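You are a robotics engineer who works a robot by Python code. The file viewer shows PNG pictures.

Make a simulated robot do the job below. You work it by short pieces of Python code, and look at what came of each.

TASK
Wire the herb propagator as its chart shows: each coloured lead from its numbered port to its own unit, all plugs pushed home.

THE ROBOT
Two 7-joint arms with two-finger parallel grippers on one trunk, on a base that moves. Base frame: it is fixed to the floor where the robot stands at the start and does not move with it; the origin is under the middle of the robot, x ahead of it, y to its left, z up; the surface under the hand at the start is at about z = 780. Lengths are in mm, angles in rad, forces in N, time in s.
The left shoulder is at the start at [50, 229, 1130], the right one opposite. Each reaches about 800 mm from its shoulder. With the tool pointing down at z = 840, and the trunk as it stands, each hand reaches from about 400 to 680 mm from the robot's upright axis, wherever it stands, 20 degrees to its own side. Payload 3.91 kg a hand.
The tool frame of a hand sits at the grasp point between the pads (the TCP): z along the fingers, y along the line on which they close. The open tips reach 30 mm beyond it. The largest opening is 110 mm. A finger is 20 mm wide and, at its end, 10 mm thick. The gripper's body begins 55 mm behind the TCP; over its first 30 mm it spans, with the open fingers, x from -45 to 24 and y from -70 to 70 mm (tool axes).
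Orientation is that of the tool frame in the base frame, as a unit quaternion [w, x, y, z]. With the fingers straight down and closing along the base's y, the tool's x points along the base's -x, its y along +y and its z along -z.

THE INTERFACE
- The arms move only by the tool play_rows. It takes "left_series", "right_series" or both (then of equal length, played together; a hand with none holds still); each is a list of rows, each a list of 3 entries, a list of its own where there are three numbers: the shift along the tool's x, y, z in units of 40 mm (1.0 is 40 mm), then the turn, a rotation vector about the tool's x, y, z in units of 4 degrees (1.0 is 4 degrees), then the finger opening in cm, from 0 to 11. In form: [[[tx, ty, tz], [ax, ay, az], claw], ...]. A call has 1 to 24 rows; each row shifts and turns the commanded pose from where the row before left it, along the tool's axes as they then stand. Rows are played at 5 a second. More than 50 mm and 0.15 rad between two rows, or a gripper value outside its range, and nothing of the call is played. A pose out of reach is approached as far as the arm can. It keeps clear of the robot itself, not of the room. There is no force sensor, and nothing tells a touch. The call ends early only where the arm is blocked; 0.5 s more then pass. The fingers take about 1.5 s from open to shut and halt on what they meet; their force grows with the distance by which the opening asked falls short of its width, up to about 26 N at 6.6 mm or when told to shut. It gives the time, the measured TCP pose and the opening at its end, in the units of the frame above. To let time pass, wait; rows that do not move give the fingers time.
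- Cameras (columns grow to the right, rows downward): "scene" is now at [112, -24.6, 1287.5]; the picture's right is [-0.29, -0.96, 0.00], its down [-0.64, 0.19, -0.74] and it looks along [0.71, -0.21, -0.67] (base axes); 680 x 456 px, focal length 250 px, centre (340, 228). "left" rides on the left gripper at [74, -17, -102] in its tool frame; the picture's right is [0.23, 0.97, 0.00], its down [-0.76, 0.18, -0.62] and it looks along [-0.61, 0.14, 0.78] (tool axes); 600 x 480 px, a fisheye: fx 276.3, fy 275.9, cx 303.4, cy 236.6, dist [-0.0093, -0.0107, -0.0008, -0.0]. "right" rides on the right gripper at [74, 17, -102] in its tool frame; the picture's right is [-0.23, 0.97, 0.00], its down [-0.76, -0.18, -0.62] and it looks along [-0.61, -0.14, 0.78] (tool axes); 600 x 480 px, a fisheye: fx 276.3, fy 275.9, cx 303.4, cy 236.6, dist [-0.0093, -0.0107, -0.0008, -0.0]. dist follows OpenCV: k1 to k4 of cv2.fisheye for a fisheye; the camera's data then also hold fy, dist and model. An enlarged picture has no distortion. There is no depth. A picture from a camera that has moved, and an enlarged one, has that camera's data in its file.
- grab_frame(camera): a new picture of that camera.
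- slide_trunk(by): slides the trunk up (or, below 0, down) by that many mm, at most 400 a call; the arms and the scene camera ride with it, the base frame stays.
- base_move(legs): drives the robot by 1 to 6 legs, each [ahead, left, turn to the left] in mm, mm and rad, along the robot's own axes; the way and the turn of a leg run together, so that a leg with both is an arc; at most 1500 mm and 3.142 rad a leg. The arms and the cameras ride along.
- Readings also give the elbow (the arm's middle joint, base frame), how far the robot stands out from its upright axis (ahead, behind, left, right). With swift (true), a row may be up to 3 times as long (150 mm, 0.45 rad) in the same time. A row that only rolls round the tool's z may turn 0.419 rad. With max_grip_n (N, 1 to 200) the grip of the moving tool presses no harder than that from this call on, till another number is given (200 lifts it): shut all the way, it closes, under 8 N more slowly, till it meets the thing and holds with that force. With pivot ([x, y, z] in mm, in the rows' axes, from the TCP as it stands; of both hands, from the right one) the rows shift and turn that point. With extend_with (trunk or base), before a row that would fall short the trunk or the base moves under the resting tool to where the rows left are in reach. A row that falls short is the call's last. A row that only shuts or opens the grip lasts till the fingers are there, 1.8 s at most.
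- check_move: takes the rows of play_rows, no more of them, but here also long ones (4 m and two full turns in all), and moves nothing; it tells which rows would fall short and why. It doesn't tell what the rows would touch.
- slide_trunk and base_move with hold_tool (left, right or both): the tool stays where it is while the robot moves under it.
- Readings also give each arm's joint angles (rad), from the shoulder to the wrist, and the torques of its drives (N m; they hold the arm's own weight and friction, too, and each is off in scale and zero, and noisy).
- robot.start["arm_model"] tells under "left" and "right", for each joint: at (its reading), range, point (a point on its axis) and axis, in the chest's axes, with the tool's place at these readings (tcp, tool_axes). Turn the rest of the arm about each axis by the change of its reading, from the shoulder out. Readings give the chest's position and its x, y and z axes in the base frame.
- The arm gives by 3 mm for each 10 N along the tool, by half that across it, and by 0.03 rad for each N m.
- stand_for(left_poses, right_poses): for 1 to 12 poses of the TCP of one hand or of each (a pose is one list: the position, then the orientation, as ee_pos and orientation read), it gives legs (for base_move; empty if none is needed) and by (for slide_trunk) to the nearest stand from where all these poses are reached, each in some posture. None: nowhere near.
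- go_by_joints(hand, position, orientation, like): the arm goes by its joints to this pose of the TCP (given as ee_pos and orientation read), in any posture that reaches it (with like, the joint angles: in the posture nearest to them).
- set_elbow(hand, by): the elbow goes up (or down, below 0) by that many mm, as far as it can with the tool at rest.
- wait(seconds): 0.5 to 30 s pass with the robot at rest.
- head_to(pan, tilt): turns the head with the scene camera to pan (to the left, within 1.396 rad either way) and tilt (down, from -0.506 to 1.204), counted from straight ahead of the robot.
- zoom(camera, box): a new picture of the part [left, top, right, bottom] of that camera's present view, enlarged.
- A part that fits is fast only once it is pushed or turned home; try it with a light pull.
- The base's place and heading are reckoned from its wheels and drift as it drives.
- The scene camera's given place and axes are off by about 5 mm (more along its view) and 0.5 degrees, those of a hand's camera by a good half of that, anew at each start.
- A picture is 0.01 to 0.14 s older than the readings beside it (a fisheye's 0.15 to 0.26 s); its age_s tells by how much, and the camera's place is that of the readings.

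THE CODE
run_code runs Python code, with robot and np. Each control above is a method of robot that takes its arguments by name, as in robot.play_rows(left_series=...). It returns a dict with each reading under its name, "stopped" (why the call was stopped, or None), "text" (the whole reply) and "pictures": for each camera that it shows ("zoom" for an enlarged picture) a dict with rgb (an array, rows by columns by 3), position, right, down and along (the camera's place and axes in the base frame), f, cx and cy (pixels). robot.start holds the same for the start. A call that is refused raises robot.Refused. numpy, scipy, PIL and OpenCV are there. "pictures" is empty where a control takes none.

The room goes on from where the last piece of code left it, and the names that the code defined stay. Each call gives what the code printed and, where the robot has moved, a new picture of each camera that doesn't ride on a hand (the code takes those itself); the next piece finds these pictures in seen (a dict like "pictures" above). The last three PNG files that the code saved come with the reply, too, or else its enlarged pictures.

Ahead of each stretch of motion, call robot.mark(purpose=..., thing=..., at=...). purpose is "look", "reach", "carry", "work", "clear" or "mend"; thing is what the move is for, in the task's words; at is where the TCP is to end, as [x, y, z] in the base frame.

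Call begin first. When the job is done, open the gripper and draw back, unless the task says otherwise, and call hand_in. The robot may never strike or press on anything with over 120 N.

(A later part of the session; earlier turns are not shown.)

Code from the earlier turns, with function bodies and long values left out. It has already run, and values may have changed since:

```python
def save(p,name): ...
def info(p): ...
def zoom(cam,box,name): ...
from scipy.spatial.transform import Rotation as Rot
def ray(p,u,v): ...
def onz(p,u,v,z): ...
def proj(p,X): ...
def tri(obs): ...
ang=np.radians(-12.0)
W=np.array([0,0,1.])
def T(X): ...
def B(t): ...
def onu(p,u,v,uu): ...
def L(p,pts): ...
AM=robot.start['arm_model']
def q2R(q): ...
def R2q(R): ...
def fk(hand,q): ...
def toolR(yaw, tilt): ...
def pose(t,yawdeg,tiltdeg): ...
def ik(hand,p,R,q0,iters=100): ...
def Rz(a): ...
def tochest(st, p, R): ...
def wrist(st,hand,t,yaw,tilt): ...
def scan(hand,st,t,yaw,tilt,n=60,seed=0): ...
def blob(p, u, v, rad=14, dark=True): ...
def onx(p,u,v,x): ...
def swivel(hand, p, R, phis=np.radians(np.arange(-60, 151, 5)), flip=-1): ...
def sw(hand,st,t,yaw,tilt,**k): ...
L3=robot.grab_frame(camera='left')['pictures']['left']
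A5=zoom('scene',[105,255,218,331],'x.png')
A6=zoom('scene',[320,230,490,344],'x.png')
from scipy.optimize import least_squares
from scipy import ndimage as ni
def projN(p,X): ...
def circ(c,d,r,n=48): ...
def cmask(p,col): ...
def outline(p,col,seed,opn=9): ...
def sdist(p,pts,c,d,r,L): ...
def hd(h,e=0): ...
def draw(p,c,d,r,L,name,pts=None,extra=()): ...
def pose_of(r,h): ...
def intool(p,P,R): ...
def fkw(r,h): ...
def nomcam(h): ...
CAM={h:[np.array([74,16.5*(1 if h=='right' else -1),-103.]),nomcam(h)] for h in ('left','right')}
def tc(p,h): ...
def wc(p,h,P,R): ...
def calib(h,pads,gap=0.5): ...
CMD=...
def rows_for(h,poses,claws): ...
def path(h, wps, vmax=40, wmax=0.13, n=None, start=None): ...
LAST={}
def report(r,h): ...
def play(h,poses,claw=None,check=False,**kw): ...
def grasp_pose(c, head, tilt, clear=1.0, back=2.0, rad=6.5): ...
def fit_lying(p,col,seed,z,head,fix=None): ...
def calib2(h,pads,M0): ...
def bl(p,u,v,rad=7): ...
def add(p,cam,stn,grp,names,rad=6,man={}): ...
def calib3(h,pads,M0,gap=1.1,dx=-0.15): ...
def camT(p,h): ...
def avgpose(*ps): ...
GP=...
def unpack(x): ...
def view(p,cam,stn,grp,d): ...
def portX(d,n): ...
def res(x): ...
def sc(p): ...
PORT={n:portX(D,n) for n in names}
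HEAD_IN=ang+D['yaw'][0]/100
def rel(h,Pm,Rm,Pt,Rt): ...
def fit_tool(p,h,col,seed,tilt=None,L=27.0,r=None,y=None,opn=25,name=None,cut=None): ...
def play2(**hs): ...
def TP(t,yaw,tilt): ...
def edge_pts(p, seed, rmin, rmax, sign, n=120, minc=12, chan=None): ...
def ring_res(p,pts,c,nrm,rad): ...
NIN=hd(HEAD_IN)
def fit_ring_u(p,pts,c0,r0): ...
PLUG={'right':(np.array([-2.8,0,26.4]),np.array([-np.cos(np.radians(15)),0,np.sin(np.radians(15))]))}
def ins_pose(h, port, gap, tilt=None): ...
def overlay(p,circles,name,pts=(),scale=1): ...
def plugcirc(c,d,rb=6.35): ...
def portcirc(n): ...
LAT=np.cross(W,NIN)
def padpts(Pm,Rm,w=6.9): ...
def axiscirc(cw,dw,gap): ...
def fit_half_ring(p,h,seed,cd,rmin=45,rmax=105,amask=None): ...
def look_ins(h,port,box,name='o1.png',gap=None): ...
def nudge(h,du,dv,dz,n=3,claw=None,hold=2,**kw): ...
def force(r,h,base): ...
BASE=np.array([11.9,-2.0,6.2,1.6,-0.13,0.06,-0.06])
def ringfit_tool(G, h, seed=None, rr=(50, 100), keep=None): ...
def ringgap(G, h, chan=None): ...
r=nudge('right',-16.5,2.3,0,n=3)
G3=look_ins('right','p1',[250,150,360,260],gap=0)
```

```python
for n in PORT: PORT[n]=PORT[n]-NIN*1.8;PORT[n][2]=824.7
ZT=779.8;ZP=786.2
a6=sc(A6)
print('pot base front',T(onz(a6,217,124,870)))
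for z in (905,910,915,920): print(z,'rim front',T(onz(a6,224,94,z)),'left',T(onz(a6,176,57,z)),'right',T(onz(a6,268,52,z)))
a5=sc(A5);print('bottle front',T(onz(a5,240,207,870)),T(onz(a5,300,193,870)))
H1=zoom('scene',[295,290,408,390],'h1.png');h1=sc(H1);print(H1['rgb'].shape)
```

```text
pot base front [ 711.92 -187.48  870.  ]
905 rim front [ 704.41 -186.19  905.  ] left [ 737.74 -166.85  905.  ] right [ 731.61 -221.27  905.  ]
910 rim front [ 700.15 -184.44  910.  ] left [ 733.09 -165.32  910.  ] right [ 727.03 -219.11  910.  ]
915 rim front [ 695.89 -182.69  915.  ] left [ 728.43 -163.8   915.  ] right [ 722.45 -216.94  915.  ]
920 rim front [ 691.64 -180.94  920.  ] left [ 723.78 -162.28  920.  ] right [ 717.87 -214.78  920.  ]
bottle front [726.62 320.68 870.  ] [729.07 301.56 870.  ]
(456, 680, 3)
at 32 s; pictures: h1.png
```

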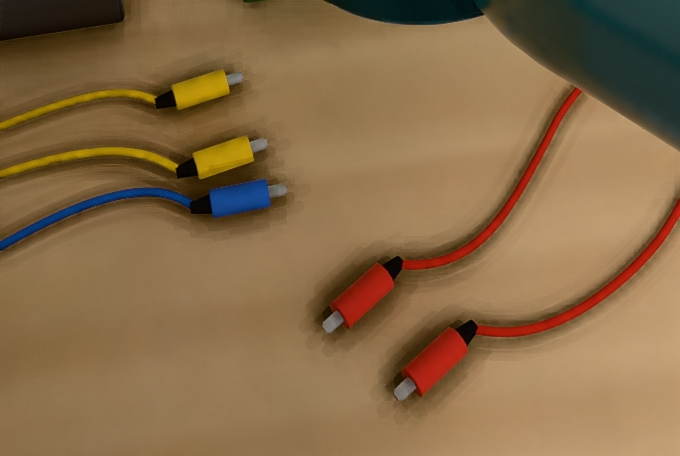

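```python
def fit_lying(p,col,seed,z,head,opn=11,name=None):
    o=outline(p,col,seed,opn);c0=onz(p,*seed,z)
    s=least_squares(lambda x:sdist(p,o,np.array([x[0],x[1],z]),hd(x[2]),x[3],x[4]),[c0[0],c0[1],head,6.3,27],loss='soft_l1')
    c=np.r_[s.x[:2],z];print(col,'plug',T(c),'head',round(np.degrees(s.x[2]-ang),2),'r,L',s.x[3:],'res',round(np.median(np.abs(s.fun)),2))
    if name: draw(p,c,hd(s.x[2]),s.x[3],s.x[4],name,o)
    return c,s.x[2],o
cRA,hRA,_=fit_lying(h1,'red',(363,293),ZP,ang+np.radians(122),15,'f.png')
cRB,hRB,_=fit_lying(h1,'red',(436,359),ZP,ang+np.radians(120),15)
cBB,hBB,_=fit_lying(h1,'blue',(240,198),ZP,ang+np.radians(-90),15)
for n,a,b in (('yA',(157,102),(243,78)),('yB',(177,171),(268,144))):
    A_=T(onz(h1,*a,ZP));B_=T(onz(h1,*b,ZP));print(n,(A_+B_)/2,np.degrees(np.arctan2(*(B_-A_)[1::-1])))
Pg,Rg=grasp_pose(cRA,hRA,22,clear=0.8,back=1.5,rad=6.4);print(T(Pg))
P0,R0=CMD['right'];neutral=(P0+NIN*3.5,R0)
yw=np.degrees(hRA-ang)
go=path('right',[(neutral[0]-R0[:,2]*45-NIN*5,R0),TP([600,70,925],35,17),TP([545,-75,895],yw-22,21),(Pg+W*35,Rg)],vmax=36,start=neutral)
play('right',go,check=True)
```

```text
red plug [ 544.08 -108.02  786.2 ] head 118.81 r,L [ 6.39 25.05] res 0.36
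red plug [ 511.5 -132.6  786.2] head 117.3 r,L [ 6.3  24.97] res 0.24
blue plug [598.33 -59.99 786.2 ] head -89.11 r,L [ 6.35 26.06] res 0.27
yA [658.62 -47.93 786.2 ] -83.36261855552165
yB [620.08 -54.29 786.2 ] -83.18637292542645
[ 550.22 -119.18  812.16]
19 every row is in reach
at 32 s; pictures: scene, f.png
```

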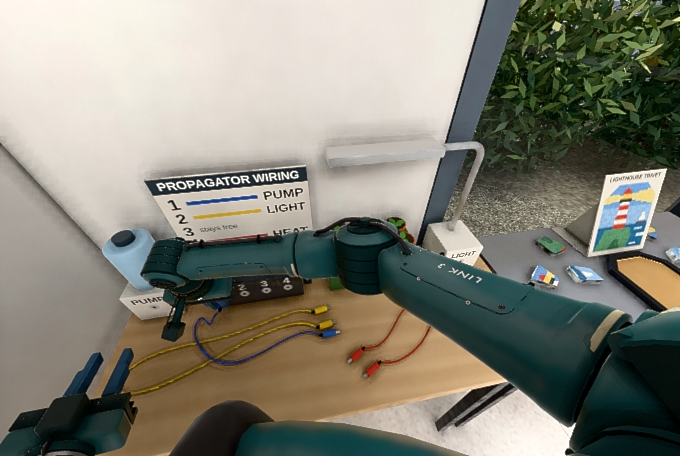

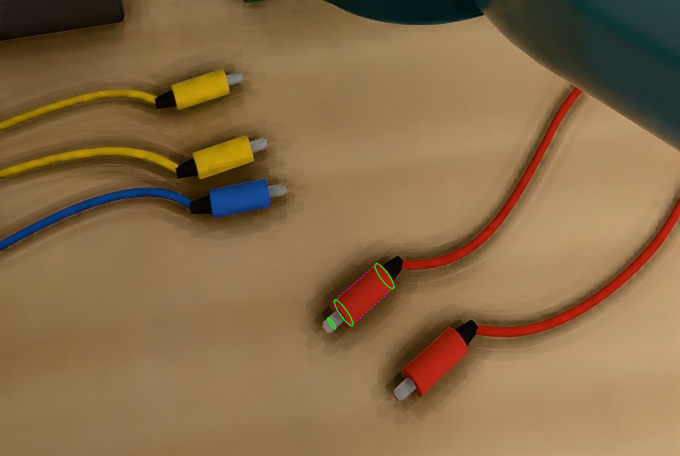

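```python
def release(h,fwd=3.5,openc=2.6,lift=50,thing=''):
    P0,R0=CMD[h];n=(P0+NIN*fwd,R0);top=n[0]-R0[:,2]*lift-NIN*5
    robot.mark(purpose='clear',thing=thing,at=top.tolist())
    return play(h,[n,n,(n[0]+(top-n[0])*0.35,R0),(top,R0)],claw=[0,openc,openc,openc])
r=release('right',thing='blue plug in port 1')
I1=zoom('left',[130,40,220,130],'i1.png')
robot.mark(purpose='reach',thing='red lead, far plug',at=Pg.tolist())
go=path('right',[TP([600,70,925],35,17),TP([545,-75,895],yw-22,21),(Pg+W*35,Rg)],vmax=36)
r=play('right',go+[go[-1]]*2,claw=2.8)
I2=zoom('right',[245,120,375,250],'i2.png')
I3=zoom('left',[130,40,220,130],'i1.png')
```

```text
right t 33.7 stopped None TCP(T) [668.17 173.31 899.3 ] err [0.96 1.96 1.39] rot [-0.04 -0.02 -0.15] open 25.4 elbow [ 566.81 -125.19 1094.3 ] q [1.267, -0.22, -1.517, 1.14, 0.99, -1.529, 1.477] tq [11.18, -2.64, 6.83, 1.44, -0.1, 0.08, -0.17] chest z 1183.0
right t 37.9 stopped None TCP(T) [ 550.17 -119.52  848.2 ] err [-0.04 -0.34  1.04] rot [ 0.17 -0.06  0.21] open 28.0 elbow [ 510.46 -458.9  1118.3 ] q [1.257, 0.934, -1.789, 2.105, 1.449, -0.993, -0.831] tq [9.26, 1.41, 6.92, 2.01, 0.19, 0.25, -0.04] chest z 1184.4
at 38 s; pictures: scene, i2.png, i1.png
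```

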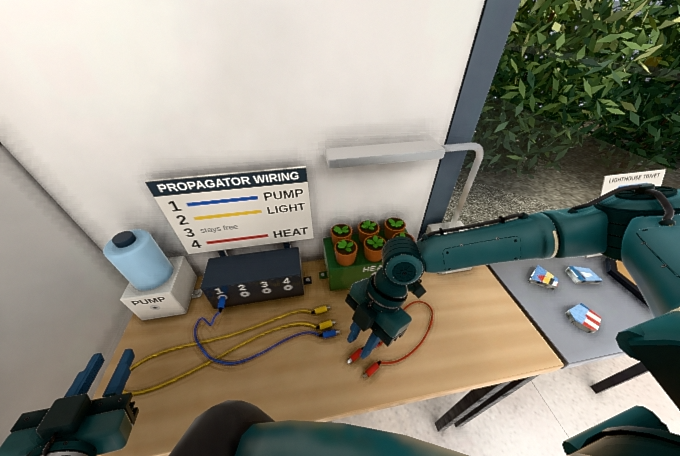

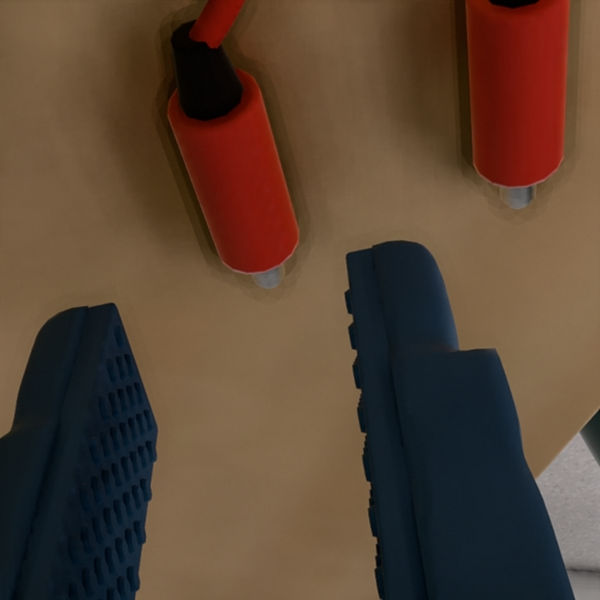

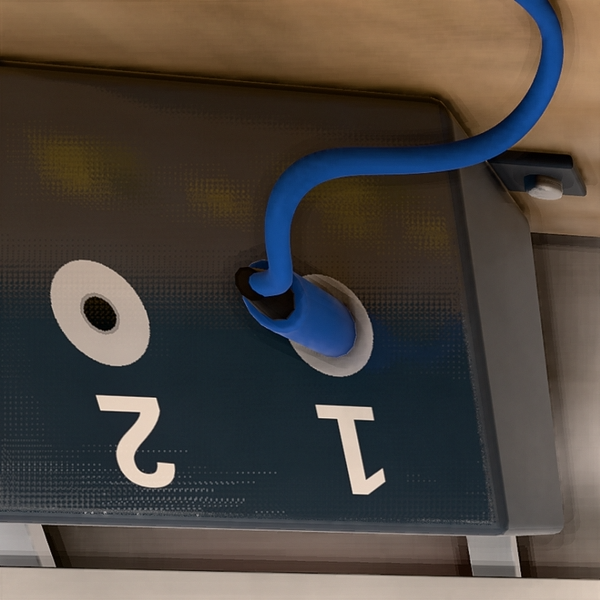

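```python
def plan_grasp(G,h,col,seed,head,tilt,clear=1.0,back=1.5,name=None):
    Pm,Rm=avgpose(camT(G,h),pose_of(LAST['r'],h),CMD[h])
    c,hh,_=fit_lying(wc(G,h,Pm,Rm),col,seed,ZP,head,name=name)
    Pg,Rg=grasp_pose(c,hh,tilt,clear=clear,back=back,rad=6.4);print('TCP now',T(Pm),'grasp',T(Pg),'move',T(Pg-Pm))
    return rel(h,Pm,Rm,Pg,Rg),c,hh
tgt,c,hh=plan_grasp(I2,'right','red',(232,180),hRA,22,name='f.png')
pp=path('right',[tgt],vmax=12,n=4)
r=play('right',pp+[pp[-1]]*2)
J0=zoom('right',[235,130,365,260],'j0.png')
```

```text
red plug [ 542.66 -107.9   786.2 ] head 119.13 r,L [ 6.26 27.18] res 0.29
TCP now [ 549.47 -119.51  847.46] grasp [ 548.86 -119.03  812.36] move [ -0.6    0.48 -35.1 ]
right t 39.2 stopped None TCP(T) [ 550.28 -120.01  811.3 ] err [ 0.67 -1.31 -0.76] rot [ 0.26 -0.22  0.26] open 28.0 elbow [ 510.14 -451.6  1102.2 ] q [1.185, 0.897, -1.813, 2.028, 1.4, -0.937, -0.869] tq [8.84, 1.91, 6.41, 2.26, 0.15, 0.24, -0.08] chest z 1184.4
at 39 s; pictures: scene, f.png, j0.png
```

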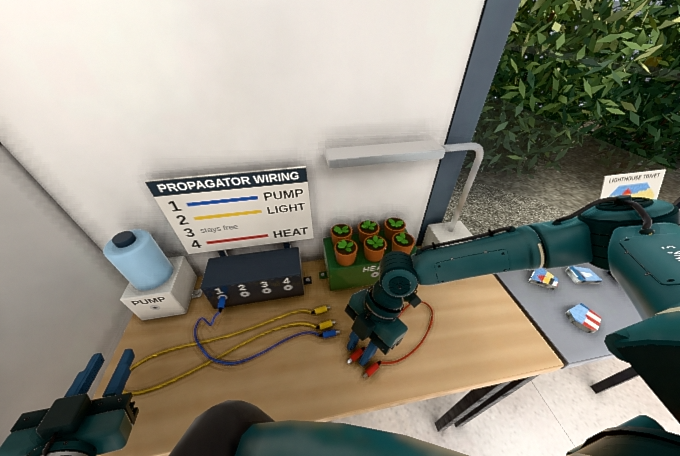

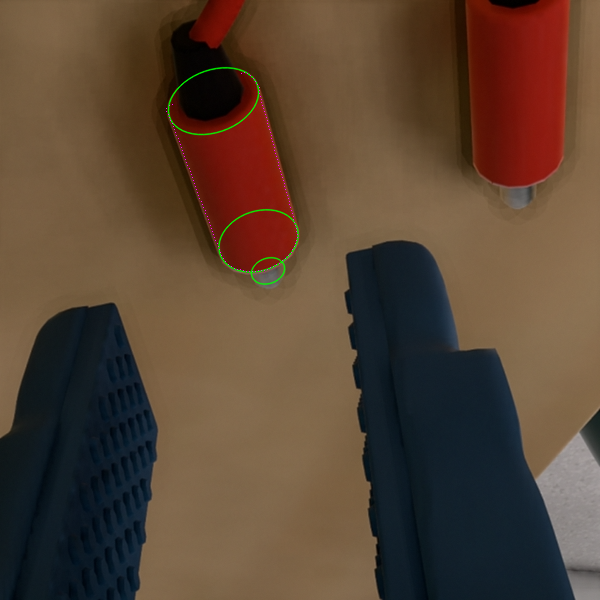

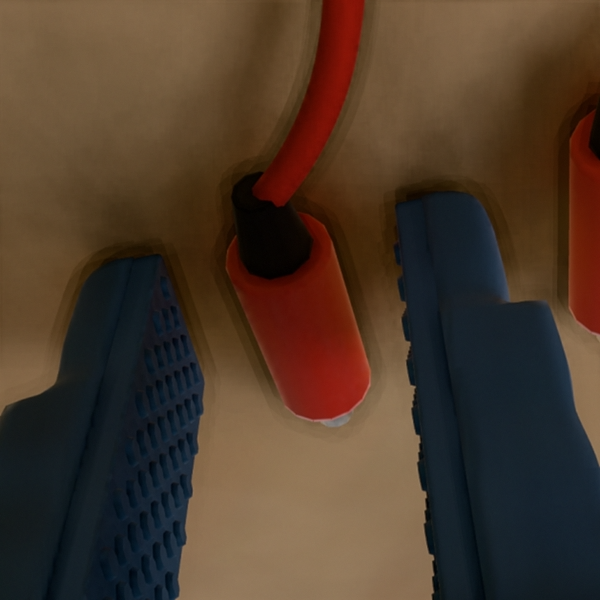

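```python
def plug_in_tool(G,h,col,seed,head):
    Pm,Rm=avgpose(camT(G,h),pose_of(LAST['r'],h),CMD[h])
    c,hh,o=fit_lying(wc(G,h,Pm,Rm),col,seed,ZP,head,opn=7)
    ct=Rm.T@(c-Pm);dt=Rm.T@hd(hh);print('TCP',T(Pm),'plug in tool',ct,dt,'tilt',np.degrees(np.arcsin(dt[2])));return ct,dt
ct,dt=plug_in_tool(J0,'right','red',(300,330),hh)
for n in PORT: PORT[n][2]=824.4
def close(h):
    return play(h,[tuple(CMD[h])]*2,claw=0.0)
r=close('right')
J1=zoom('right',[235,130,365,260],'j1.png')
d=np.array([dt[0],0,dt[2]]);d/=np.linalg.norm(d);PLUG['right']=(np.array([ct[0],0,ct[2]]),d)
overlay(tc(J1,'right'),plugcirc(*PLUG['right'],rb=6.25),'o1.png')
```

```text
red plug [ 542.49 -108.58  786.2 ] head 119.13 r,L [ 6.08 29.21] res 0.76
TCP [ 548.85 -119.    811.75] plug in tool [-1.71  0.52 28.27] [-0.93  0.    0.38] tilt 22.070169639516113
right t 40.2 stopped None TCP(T) [ 550.37 -119.99  811.3 ] err [ 0.76 -1.29 -0.76] rot [ 0.07 -0.16 -0.29] open 11.7 elbow [ 510.14 -451.6  1102.2 ] q [1.187, 0.895, -1.813, 2.026, 1.403, -0.941, -0.878] tq [8.62, 0.9, 6.46, 1.99, 0.26, 0.31, -0.08] chest z 1184.4
at 40 s; pictures: scene, j1.png, o1.png
```

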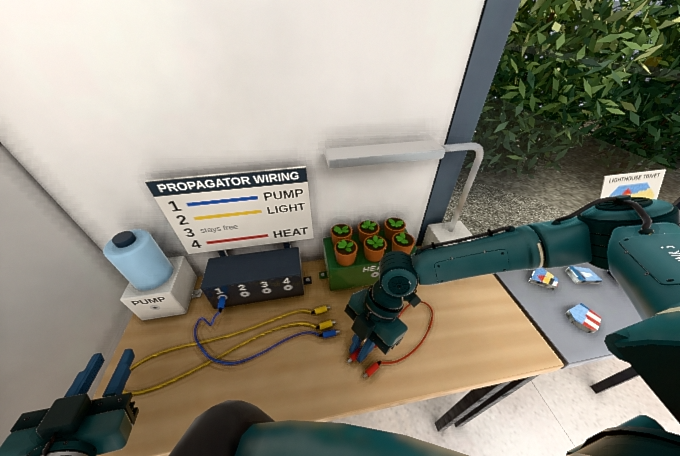

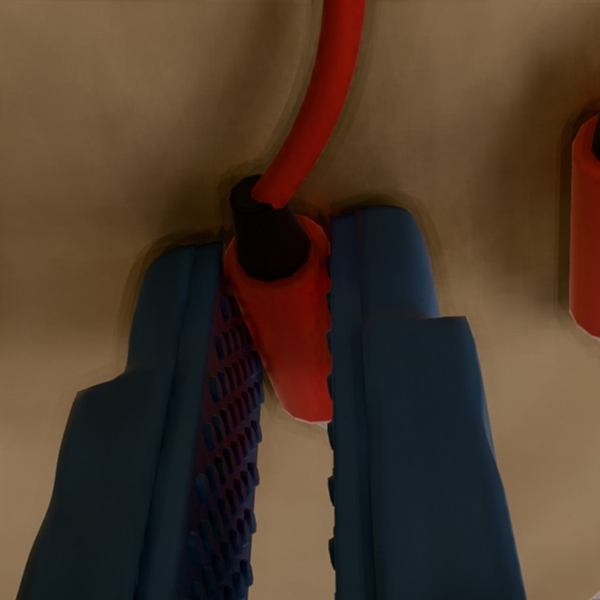

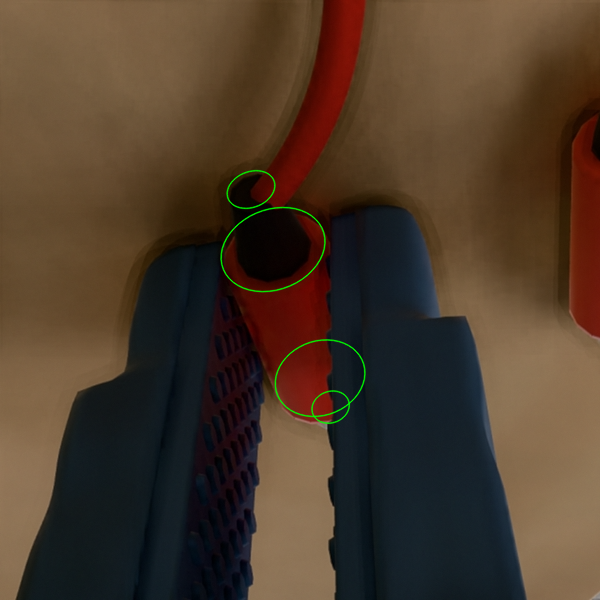

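```python
c,d=PLUG['right'];PLUG['right']=(c+d*1.2,d)
pre=ins_pose('right',PORT['heat'],20);print(T(pre[0]))
P0,R0=CMD['right']
go=path('right',[(P0+W*35,R0),TP([600,-170,872],55,22),(pre[0]-NIN*22+W*6,toolR(HEAD_IN+0.12,np.radians(22))),pre],vmax=25,wmax=0.14)
play('right',go,check=True)
robot.mark(purpose='carry',thing='red lead to HEAT',at=pre[0].tolist())
r=play('right',go+[go[-1]]*2)
K1=look_ins('right','heat',[250,150,360,260])
K2=zoom('scene',[320,230,433,306],'k2.png')
```

```text
[ 659.78 -192.2   849.95]
18 every row is in reach
right t 44.3 stopped None TCP(T) [ 661.04 -190.93  849.5 ] err [ 1.26  1.27 -0.45] rot [ 0.04 -0.08  0.08] open 11.7 elbow [ 489.97 -463.97 1095.9 ] q [1.117, 0.972, -1.595, 2.107, 0.749, -1.279, 1.401] tq [9.12, 1.77, 7.37, 1.79, -0.15, 0.03, -0.07] chest z 1180.0
plug [ 674.48 -190.66  823.85] gap by readings 18.7
at 44 s; pictures: scene, g.png, o1.png, k2.png
```

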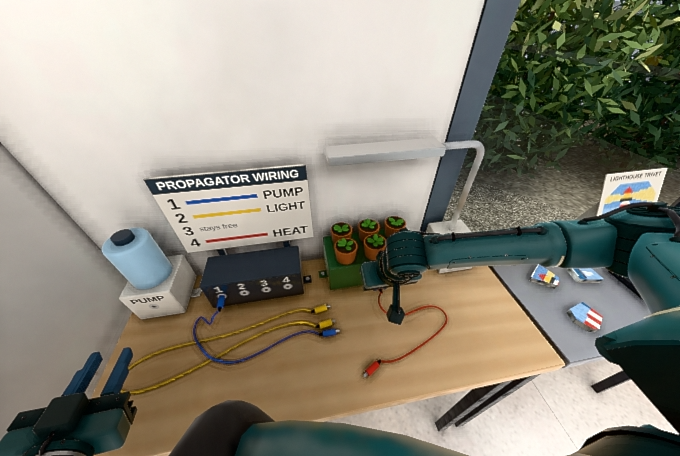

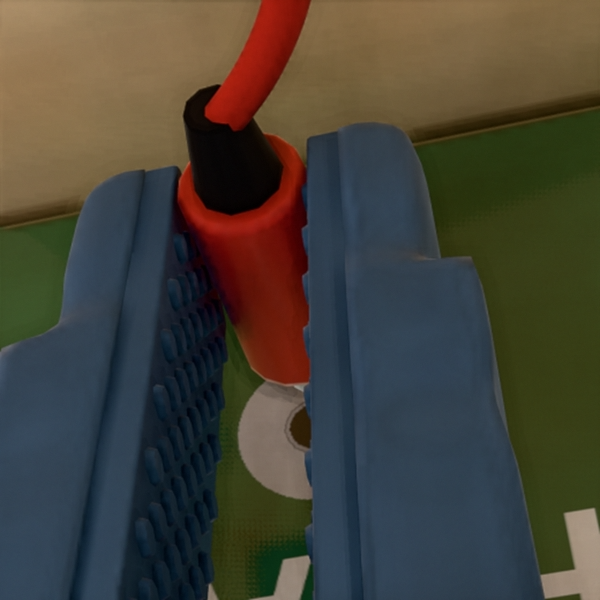

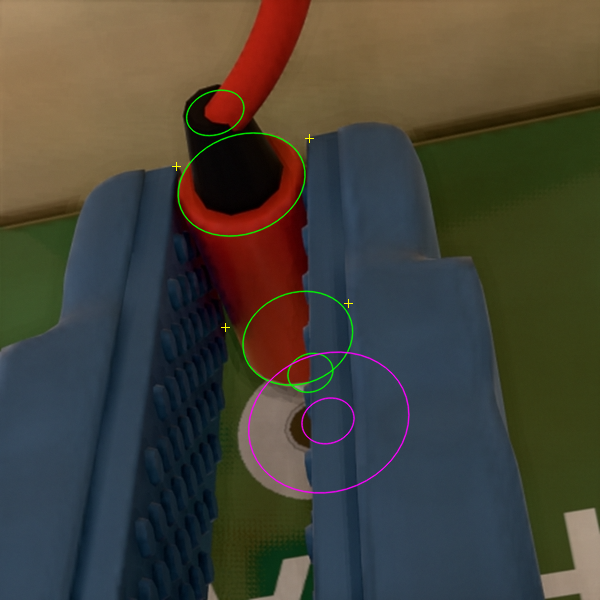

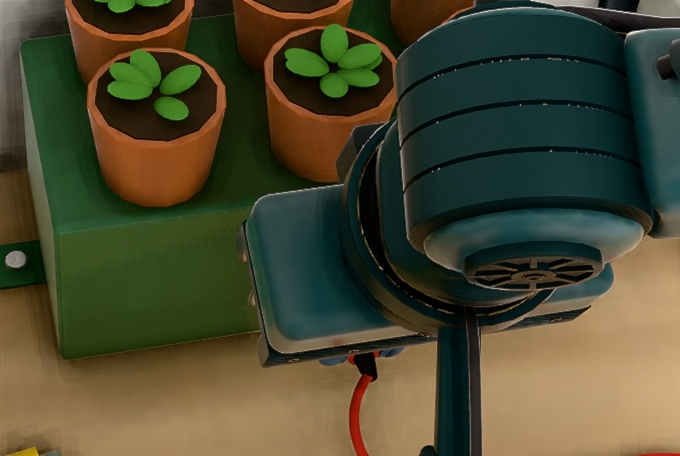

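```python
def align(G,h,port,seed,keep=(-35,75)):
    gp,lat=ringfit_tool(G,h,seed=seed,keep=keep)
    Pm,Rm=avgpose(camT(G,h),pose_of(LAST['r'],h),CMD[h]);c,d=PLUG[h];cw=Pm+Rm@c;dw=Rm@d
    seen_=cw+dw*(13.5+gp)+Rm[:,1]*lat;o=Pm+Rm@CAM[h][0];v=(seen_-o)/np.linalg.norm(seen_-o)
    # slide along the line of sight to the best match with the known face and height
    e=PORT[port]-seen_;su,sz=1.3,0.8
    t=((v@NIN)*(e@NIN)/su**2+v[2]*e[2]/sz**2)/((v@NIN)**2/su**2+v[2]**2/sz**2)
    X=seen_+v*t;tip=cw+dw*22;dd=X-tip
    print('port now',T(X),'prior',T(PORT[port]),'tip->port in %.2f left %.2f up %.2f'%(dd@NIN,dd@LAT,dd[2]),'axis off deg',np.degrees([dw@LAT,dw[2]]))
    return dd@NIN,dd@LAT,dd[2]
a=align(K1,'right','heat',(318,427))
BASE=np.array(r['right_joint torques'])
robot.mark(purpose='work',thing='red plug into HEAT',at=ins_pose('right',PORT['heat'],0)[0].tolist())
r=nudge('right',a[0]+4,a[1],a[2],n=4)
force(r,'right',BASE)
K3=look_ins('right','heat',[250,150,360,260]);ringgap(K3,'right')
```

```text
ring: gap 19.70 lateral -1.65 res 0.15 n 73
port now [ 706.71 -193.09  824.42] prior [ 706.69 -192.55  824.4 ] tip->port in 10.68 left -1.60 up 0.35 axis off deg [-0.11  0.11]
right t 45.6 stopped None TCP(T) [ 672.68 -191.32  850.2 ] err [-1.77  2.58 -0.1 ] rot [-0.15  0.28  0.12] open 11.7 elbow [ 493.54 -462.49 1098.1 ] q [1.126, 0.96, -1.585, 2.061, 0.778, -1.265, 1.363] tq [10.37, 1.92, 9.11, 0.83, -0.73, 0.47, -0.12] chest z 1180.0
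push force (in,left,up) [ 3.88  1.28 -0.54] res [ 0.07  0.56  0.71 -0.28  0.04  0.02 -0.02]
plug [ 685.72 -191.33  825.29] gap by readings 7.5
ring gap 6.55 contrast 50
at 46 s; pictures: scene, g.png, o1.png
```

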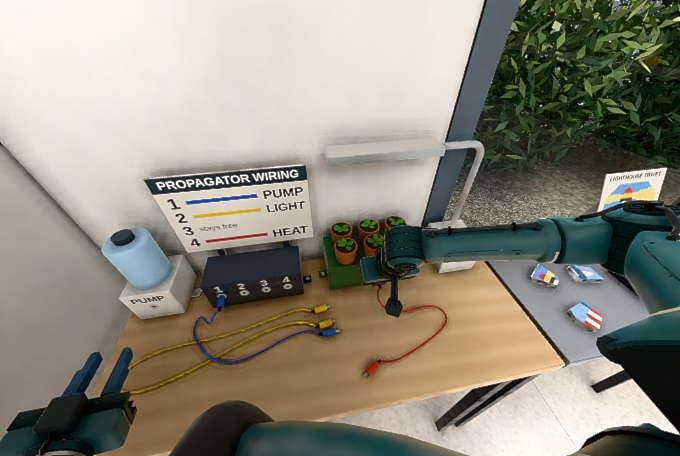

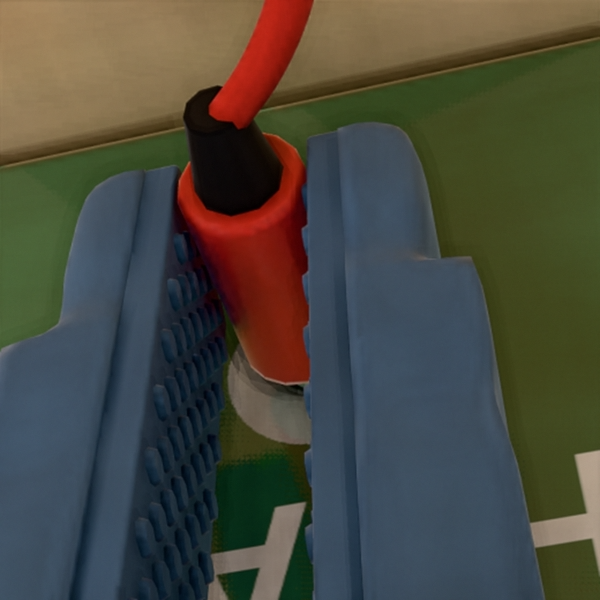

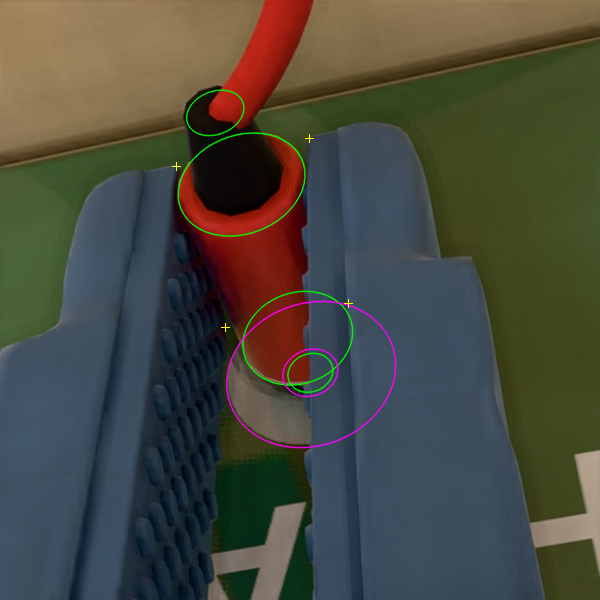

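```python
r=nudge('right',15,0.3,0,n=4)
force(r,'right',BASE)
K4=look_ins('right','heat',[250,150,360,260],gap=0);ringgap(K4,'right')
K2=zoom('scene',[320,210,433,286],'k2.png')
```

```text
right t 46.9 stopped None TCP(T) [ 681.87 -194.17  851.1 ] err [-7.57 -0.46  0.8 ] rot [ 0.    0.85 -0.04] open 11.7 elbow [ 496.84 -460.67 1096.8 ] q [1.133, 0.946, -1.576, 2.021, 0.813, -1.258, 1.33] tq [13.39, 2.44, 12.69, -1.79, -2.83, 1.2, -0.13] chest z 1180.5
push force (in,left,up) [15.69  2.03 -1.12] res [-0.82  0.72  1.17 -0.03  0.01  0.02 -0.02]
plug [ 693.74 -193.44  825.2 ] gap by readings -0.6
ring gap -0.35 contrast 44
at 47 s; pictures: scene, g.png, o1.png, k2.png
```

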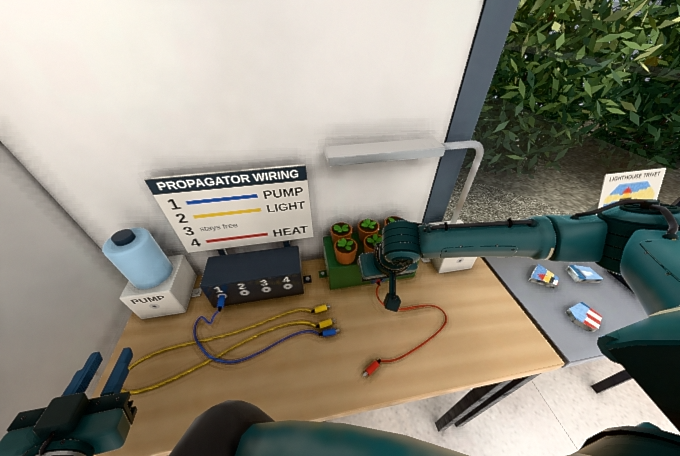

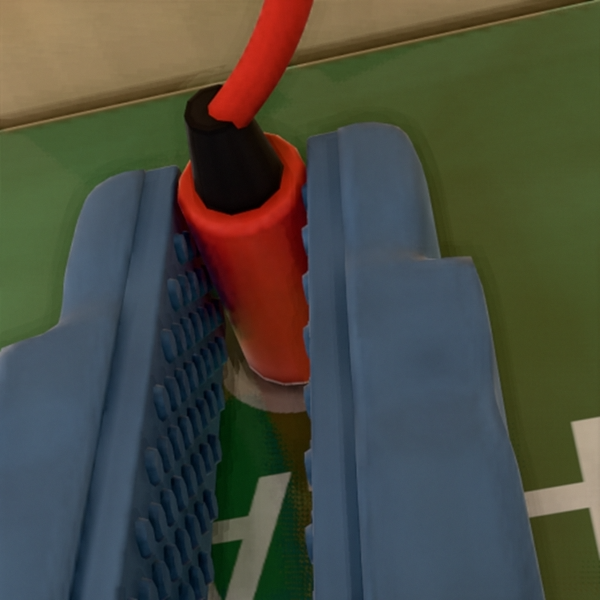

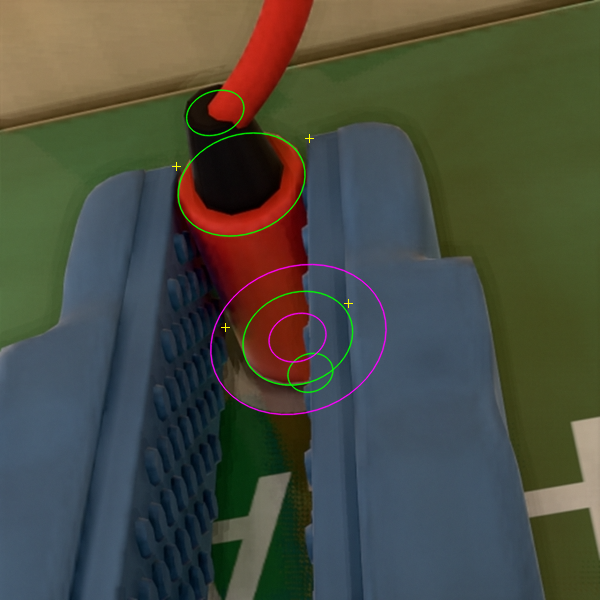

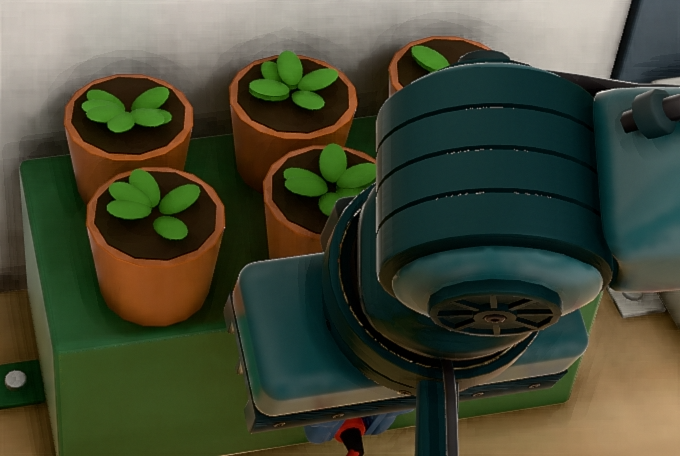

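```python
r=nudge('right',-11.5,0,0,n=3)
force(r,'right',BASE)
K5=look_ins('right','heat',[250,150,360,260],gap=0);ringgap(K5,'right')
st=(217.9,-19.9,6.4,1182)
for n,(t,y,ti) in dict(pre=([598,-48,848],-89,15),g=([598,-48,812],-89,15),mid=([570,150,900],-40,15),pumppre=([660,318,850],0,15),pump=([690,318,850],0,15),yA=([658,-38,812],-83,15),p2=([688,122,850],0,15)).items():
    o=sw('left',st,t,y,ti)[0];print(n)
    for x in o:
        if round(x[1]) in (0,15,30,45,60,75): print('  ',round(x[1]),round(x[0],2),x[2],x[3])
l3=wc(L3,'left',*GP['L3'])
for uv in ((378,60),(372,150),(361,270)):
    print([T(onu(l3,*uv,uu)) for uu in (815,830)])
print(T(onz(l3,378,45,780)))
```

```text
right t 48.0 stopped None TCP(T) [ 679.87 -192.45  850.5 ] err [1.92 1.18 0.2 ] rot [-0.24 -0.17 -0.1 ] open 11.7 elbow [ 492.63 -461.56 1094.9 ] q [1.122, 0.956, -1.574, 2.042, 0.778, -1.255, 1.347] tq [8.86, 2.81, 7.15, 1.7, -0.14, -0.28, -0.03] chest z 1180.9
push force (in,left,up) [-0.64 -1.41  0.47] res [-0.17  0.34 -0.05  0.13 -0.01  0.01  0.01]
plug [ 692.86 -192.04  824.5 ] gap by readings 0.3
ring gap 0.00 contrast 40
pre
   0 0.09 [362.94 141.05 905.1 ] [ 0.33 -0.24 -0.61  1.67  0.24 -1.92 -0.92]
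   15 0.15 [393.21 186.91 911.89] [ 0.45 -0.09 -0.77  1.67  0.47 -1.85 -0.72]
   30 0.26 [425.66 227.1  931.8 ] [ 0.6   0.03 -0.94  1.67  0.68 -1.75 -0.55]
   45 0.4 [458.07 258.9  963.47] [ 0.76  0.13 -1.14  1.67  0.87 -1.61 -0.41]
   60 0.56 [ 488.25  280.14 1004.75] [ 0.94  0.19 -1.35  1.67  1.04 -1.45 -0.3 ]
   75 0.61 [ 514.12  289.36 1052.81] [ 1.14  0.21 -1.56  1.67  1.19 -1.27 -0.21]
g
   0 0.18 [352.59 147.23 899.29] [ 0.29 -0.22 -0.62  1.6   0.23 -1.82 -0.94]
   15 0.25 [382.24 191.27 905.65] [ 0.41 -0.08 -0.79  1.6   0.45 -1.75 -0.76]
   30 0.35 [414.78 229.36 924.3 ] [ 0.56  0.04 -0.97  1.6   0.65 -1.65 -0.59]
   45 0.48 [448.02 258.92 953.98] [ 0.72  0.13 -1.17  1.6   0.83 -1.52 -0.45]
   60 0.59 [479.68 277.92 992.64] [ 0.9   0.19 -1.38  1.6   1.   -1.37 -0.34]
   75 0.6 [ 507.6   285.08 1037.68] [ 1.09  0.2  -1.61  1.6   1.15 -1.21 -0.24]
mid
   0 -0.15 [312.7  205.55 879.59] [ 0.16 -0.04 -0.22  2.22  0.17 -2.16 -0.48]
   15 -0.08 [322.95 273.12 888.11] [ 0.23  0.19 -0.35  2.22  0.42 -2.09 -0.21]
   30 0.04 [338.22 335.47 913.09] [ 0.33  0.4  -0.5   2.22  0.64 -1.97  0.02]
   45 0.2 [357.46 388.34 952.82] [ 0.47  0.59 -0.69  2.22  0.8  -1.81  0.21]
   60 0.3 [ 379.37  428.13 1004.6 ] [ 0.69  0.75 -0.95  2.22  0.94 -1.63  0.36]
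   75 0.3 [ 402.44  452.13 1064.89] [ 0.98  0.85 -1.29  2.22  1.04 -1.43  0.49]
pumppre
   0 0.14 [354.53 245.19 894.2 ] [ 0.32  0.05  0.16  1.8   0.07 -1.87 -0.25]
   15 0.18 [341.21 302.26 901.38] [ 0.3   0.25 -0.01  1.8   0.29 -1.83 -0.03]
   30 0.26 [334.16 356.96 922.45] [ 0.32  0.45 -0.18  1.8   0.49 -1.75  0.16]
   45 0.37 [333.84 405.56 955.96] [ 0.39  0.65 -0.39  1.8   0.67 -1.63  0.34]
   60 0.52 [340.3  444.75 999.64] [ 0.52  0.82 -0.64  1.8   0.83 -1.49  0.49]
   75 0.68 [ 353.07  471.87 1050.5 ] [ 0.76  0.96 -0.99  1.8   0.97 -1.33  0.62]
pump
   0 0.18 [377.96 248.95 904.95] [ 0.4   0.06  0.13  1.67  0.07 -1.83 -0.23]
   15 0.22 [366.33 302.9  911.78] [ 0.39  0.25 -0.04  1.67  0.29 -1.79 -0.03]
   30 0.29 [360.24 354.44 931.8 ] [ 0.42  0.44 -0.23  1.67  0.49 -1.71  0.15]
   45 0.4 [360.13 400.03 963.66] [ 0.49  0.62 -0.45  1.67  0.68 -1.61  0.32]
   60 0.54 [ 365.99  436.58 1005.18] [ 0.63  0.78 -0.72  1.67  0.85 -1.47  0.46]
   75 0.7 [ 377.42  461.59 1053.52] [ 0.85  0.9  -1.06  1.67  1.   -1.31  0.58]
yA
   0 0.14 [391.16 139.62 919.61] [ 0.43 -0.26 -0.51  1.39  0.22 -1.74 -0.94]
   15 0.28 [413.88 180.41 925.29] [ 0.53 -0.13 -0.7   1.39  0.44 -1.69 -0.77]
   30 0.39 [439.22 216.36 941.96] [ 0.64 -0.01 -0.89  1.39  0.65 -1.6  -0.63]
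   45 0.48 [465.43 245.03 968.47] [ 0.78  0.08 -1.1   1.39  0.85 -1.48 -0.5 ]
   60 0.54 [ 490.74  264.46 1003.02] [ 0.94  0.14 -1.32  1.39  1.03 -1.34 -0.4 ]
   75 0.56 [ 513.43  273.33 1043.25] [ 1.1   0.16 -1.55  1.39  1.21 -1.19 -0.32]
p2
   0 0.18 [374.92 182.69 902.87] [ 0.37 -0.13 -0.31  1.7  -0.06 -1.83  0.2 ]
   15 0.19 [389.88 236.49 909.77] [ 0.45  0.05 -0.49  1.7   0.16 -1.82  0.41]
   30 0.24 [408.72 285.5  930.  ] [ 0.55  0.21 -0.68  1.7   0.38 -1.77  0.61]
   45 0.33 [430.16 326.37 962.17] [ 0.69  0.35 -0.9   1.7   0.57 -1.68  0.78]
   60 0.45 [ 452.74  356.32 1004.11] [ 0.87  0.45 -1.14  1.7   0.75 -1.55  0.94]
   75 0.6 [ 474.92  373.31 1052.94] [ 1.08  0.51 -1.42  1.7   0.91 -1.41  1.08]
[array([815.  , 425.71, 784.3 ]), array([830.  , 431.64, 781.19])]
[array([815.  , 425.09, 921.54]), array([830.  , 431.  , 923.77])]
[array([ 815.  ,  432.07, 1131.85]), array([ 830.  ,  438.26, 1142.28])]
[742.18 396.39 780.  ]
at 48 s; pictures: scene, g.png, o1.png
```

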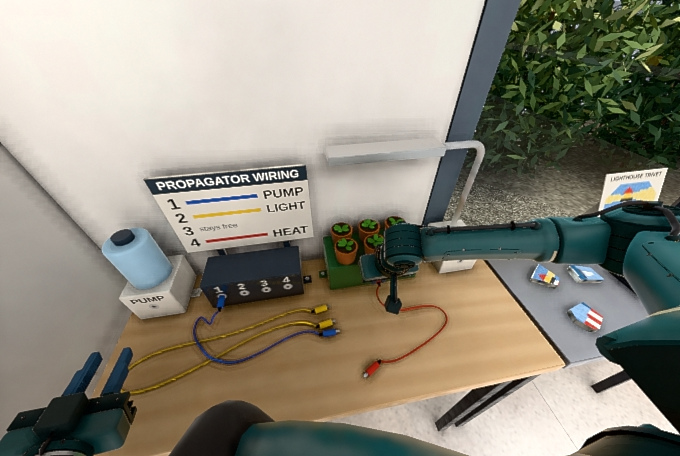

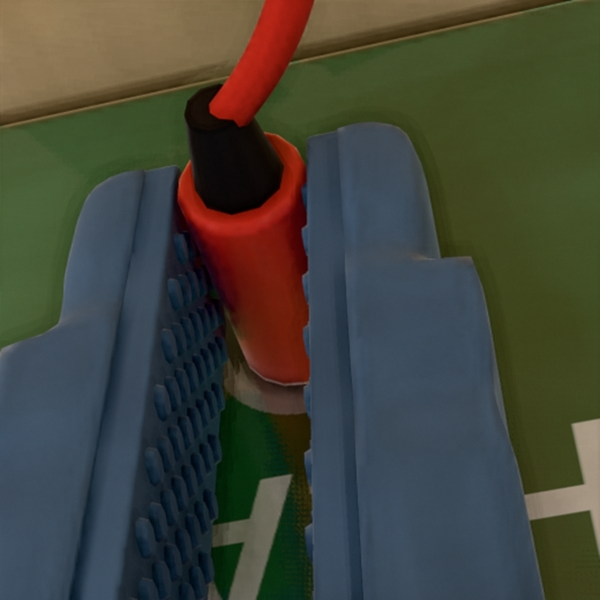

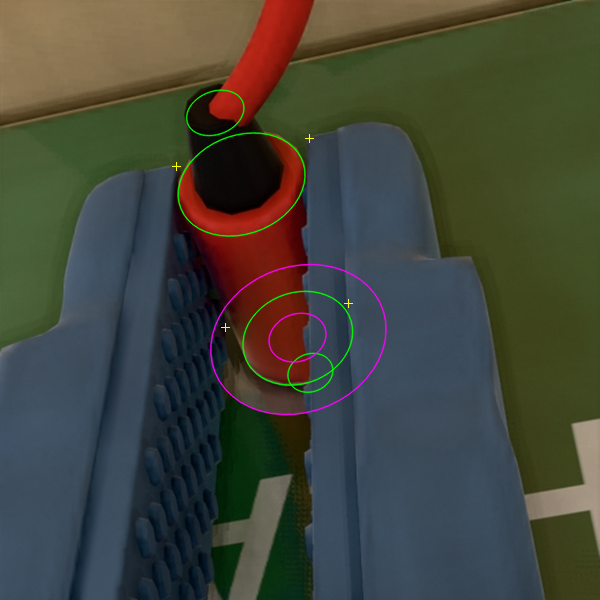

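```python
r=nudge('right',-2.5,0,0,n=1)
force(r,'right',BASE)
K5=look_ins('right','heat',[250,150,360,260],gap=0);ringgap(K5,'right')
CH=np.array([209,-64.9,1181.5]);RC=Rz(-0.0987)
def simpath(h,q,poses,wts=None,sub=4,P0=None):
    out=[];rg=np.array(AM[h]['range']);q=np.array(q,float);wts=np.ones(7) if wts is None else np.array(wts)
    for P,R in poses:
        p=RC.T@(P-CH);Rr=RC.T@R
        for i in range(60):
            pp,RR,pts,axs=fk(h,q);e=np.r_[(p-pp)/300,Rot.from_matrix(Rr@RR.T).as_rotvec()]
            if np.linalg.norm(e)<3e-4:break
            J=np.vstack([np.cross(axs,pp-pts).T/300,axs.T]);Wi=np.diag(1/wts)
            dq=Wi@J.T@np.linalg.solve(J@Wi@J.T+1e-4*np.eye(6),e);n=np.abs(dq).max()
            if n>0.04:dq*=0.04/n
            q=np.clip(q+dq,rg[:,0],rg[:,1])
        out.append((q.copy(),T(RC@fk(h,q)[2][3]+CH)))
    return out
def fkpose(h,q):
    p,R,_,_=fk(h,q);return RC@p+CH,RC@R
hist=[[0.726,1.29,-0.869,2.046,1.101,-1.684,2.07],[0.63,1.192,-0.939,1.899,0.96,-1.543,2.046],[0.572,1.155,-0.97,1.847,0.887,-1.459,2.044],[1.316,-0.08,-1.477,1.466,1.042,-1.688,1.695],[1.489,-0.23,-1.349,1.223,1.14,-1.756,1.496],[1.19,-0.246,-1.578,1.045,0.941,-1.431,1.466],[1.267,-0.22,-1.517,1.14,0.99,-1.529,1.477],[1.257,0.934,-1.789,2.105,1.449,-0.993,-0.831],[1.187,0.895,-1.813,2.026,1.403,-0.941,-0.878],[1.117,0.972,-1.595,2.107,0.749,-1.279,1.401]]
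for a,b in zip(hist[:-1],hist[1:]):
    pp=path('right',[fkpose('right',b)],start=fkpose('right',a));o=simpath('right',a,pp)[-1]
    print(o[0],o[1],'actual',T(RC@fk('right',b)[2][3]+CH))
```

```text
right t 48.7 stopped None TCP(T) [ 679.75 -192.38  850.3 ] err [4.31 1.24 0.  ] rot [-0.13 -0.64  0.13] open 11.7 elbow [ 492.63 -461.56 1094.9 ] q [1.119, 0.956, -1.574, 2.047, 0.768, -1.255, 1.356] tq [7.56, 2.5, 5.43, 2.58, 0.67, -0.5, 0.0] chest z 1180.9
push force (in,left,up) [-4.75 -1.58 -0.17] res [ 0.23  0.21 -0.39  0.06 -0.    0.01  0.04]
plug [ 692.96 -191.86  824.92] gap by readings 0.2
ring gap 0.15 contrast 48
[ 0.64  1.19 -0.95  1.9   0.96 -1.54  2.05] [ 409.98 -513.11 1084.91] actual [ 409.54 -512.88 1083.75]
[ 0.58  1.16 -0.98  1.85  0.89 -1.46  2.05] [ 408.91 -508.   1070.49] actual [ 408.51 -507.83 1069.69]
[ 1.14 -0.11 -1.29  1.47  0.82 -1.84  1.58] [ 565.02 -157.09 1058.15] actual [ 584.11 -164.8  1105.91]
[ 1.49 -0.23 -1.35  1.22  1.15 -1.75  1.5 ] [ 578.09 -120.41 1162.83] actual [ 577.91 -120.17 1161.67]
[ 1.2  -0.25 -1.59  1.05  0.95 -1.43  1.47] [ 555.84 -117.35 1072.91] actual [ 555.3  -117.43 1071.52]
[ 1.27 -0.22 -1.52  1.14  0.99 -1.53  1.48] [ 566.45 -124.   1093.67] actual [ 566.37 -123.99 1093.42]
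[ 1.28  0.93 -1.81  2.11  1.45 -0.98 -0.83] [ 508.67 -456.63 1119.  ] actual [ 506.98 -457.34 1115.7 ]
[ 1.19  0.89 -1.82  2.03  1.41 -0.94 -0.88] [ 509.94 -448.83 1099.99] actual [ 509.22 -449.13 1098.83]
[ 1.03  0.97 -1.49  2.11  0.73 -1.31  1.36] [ 484.   -466.89 1084.35] actual [ 490.64 -466.37 1097.28]
at 49 s; pictures: scene, g.png, o1.png
```

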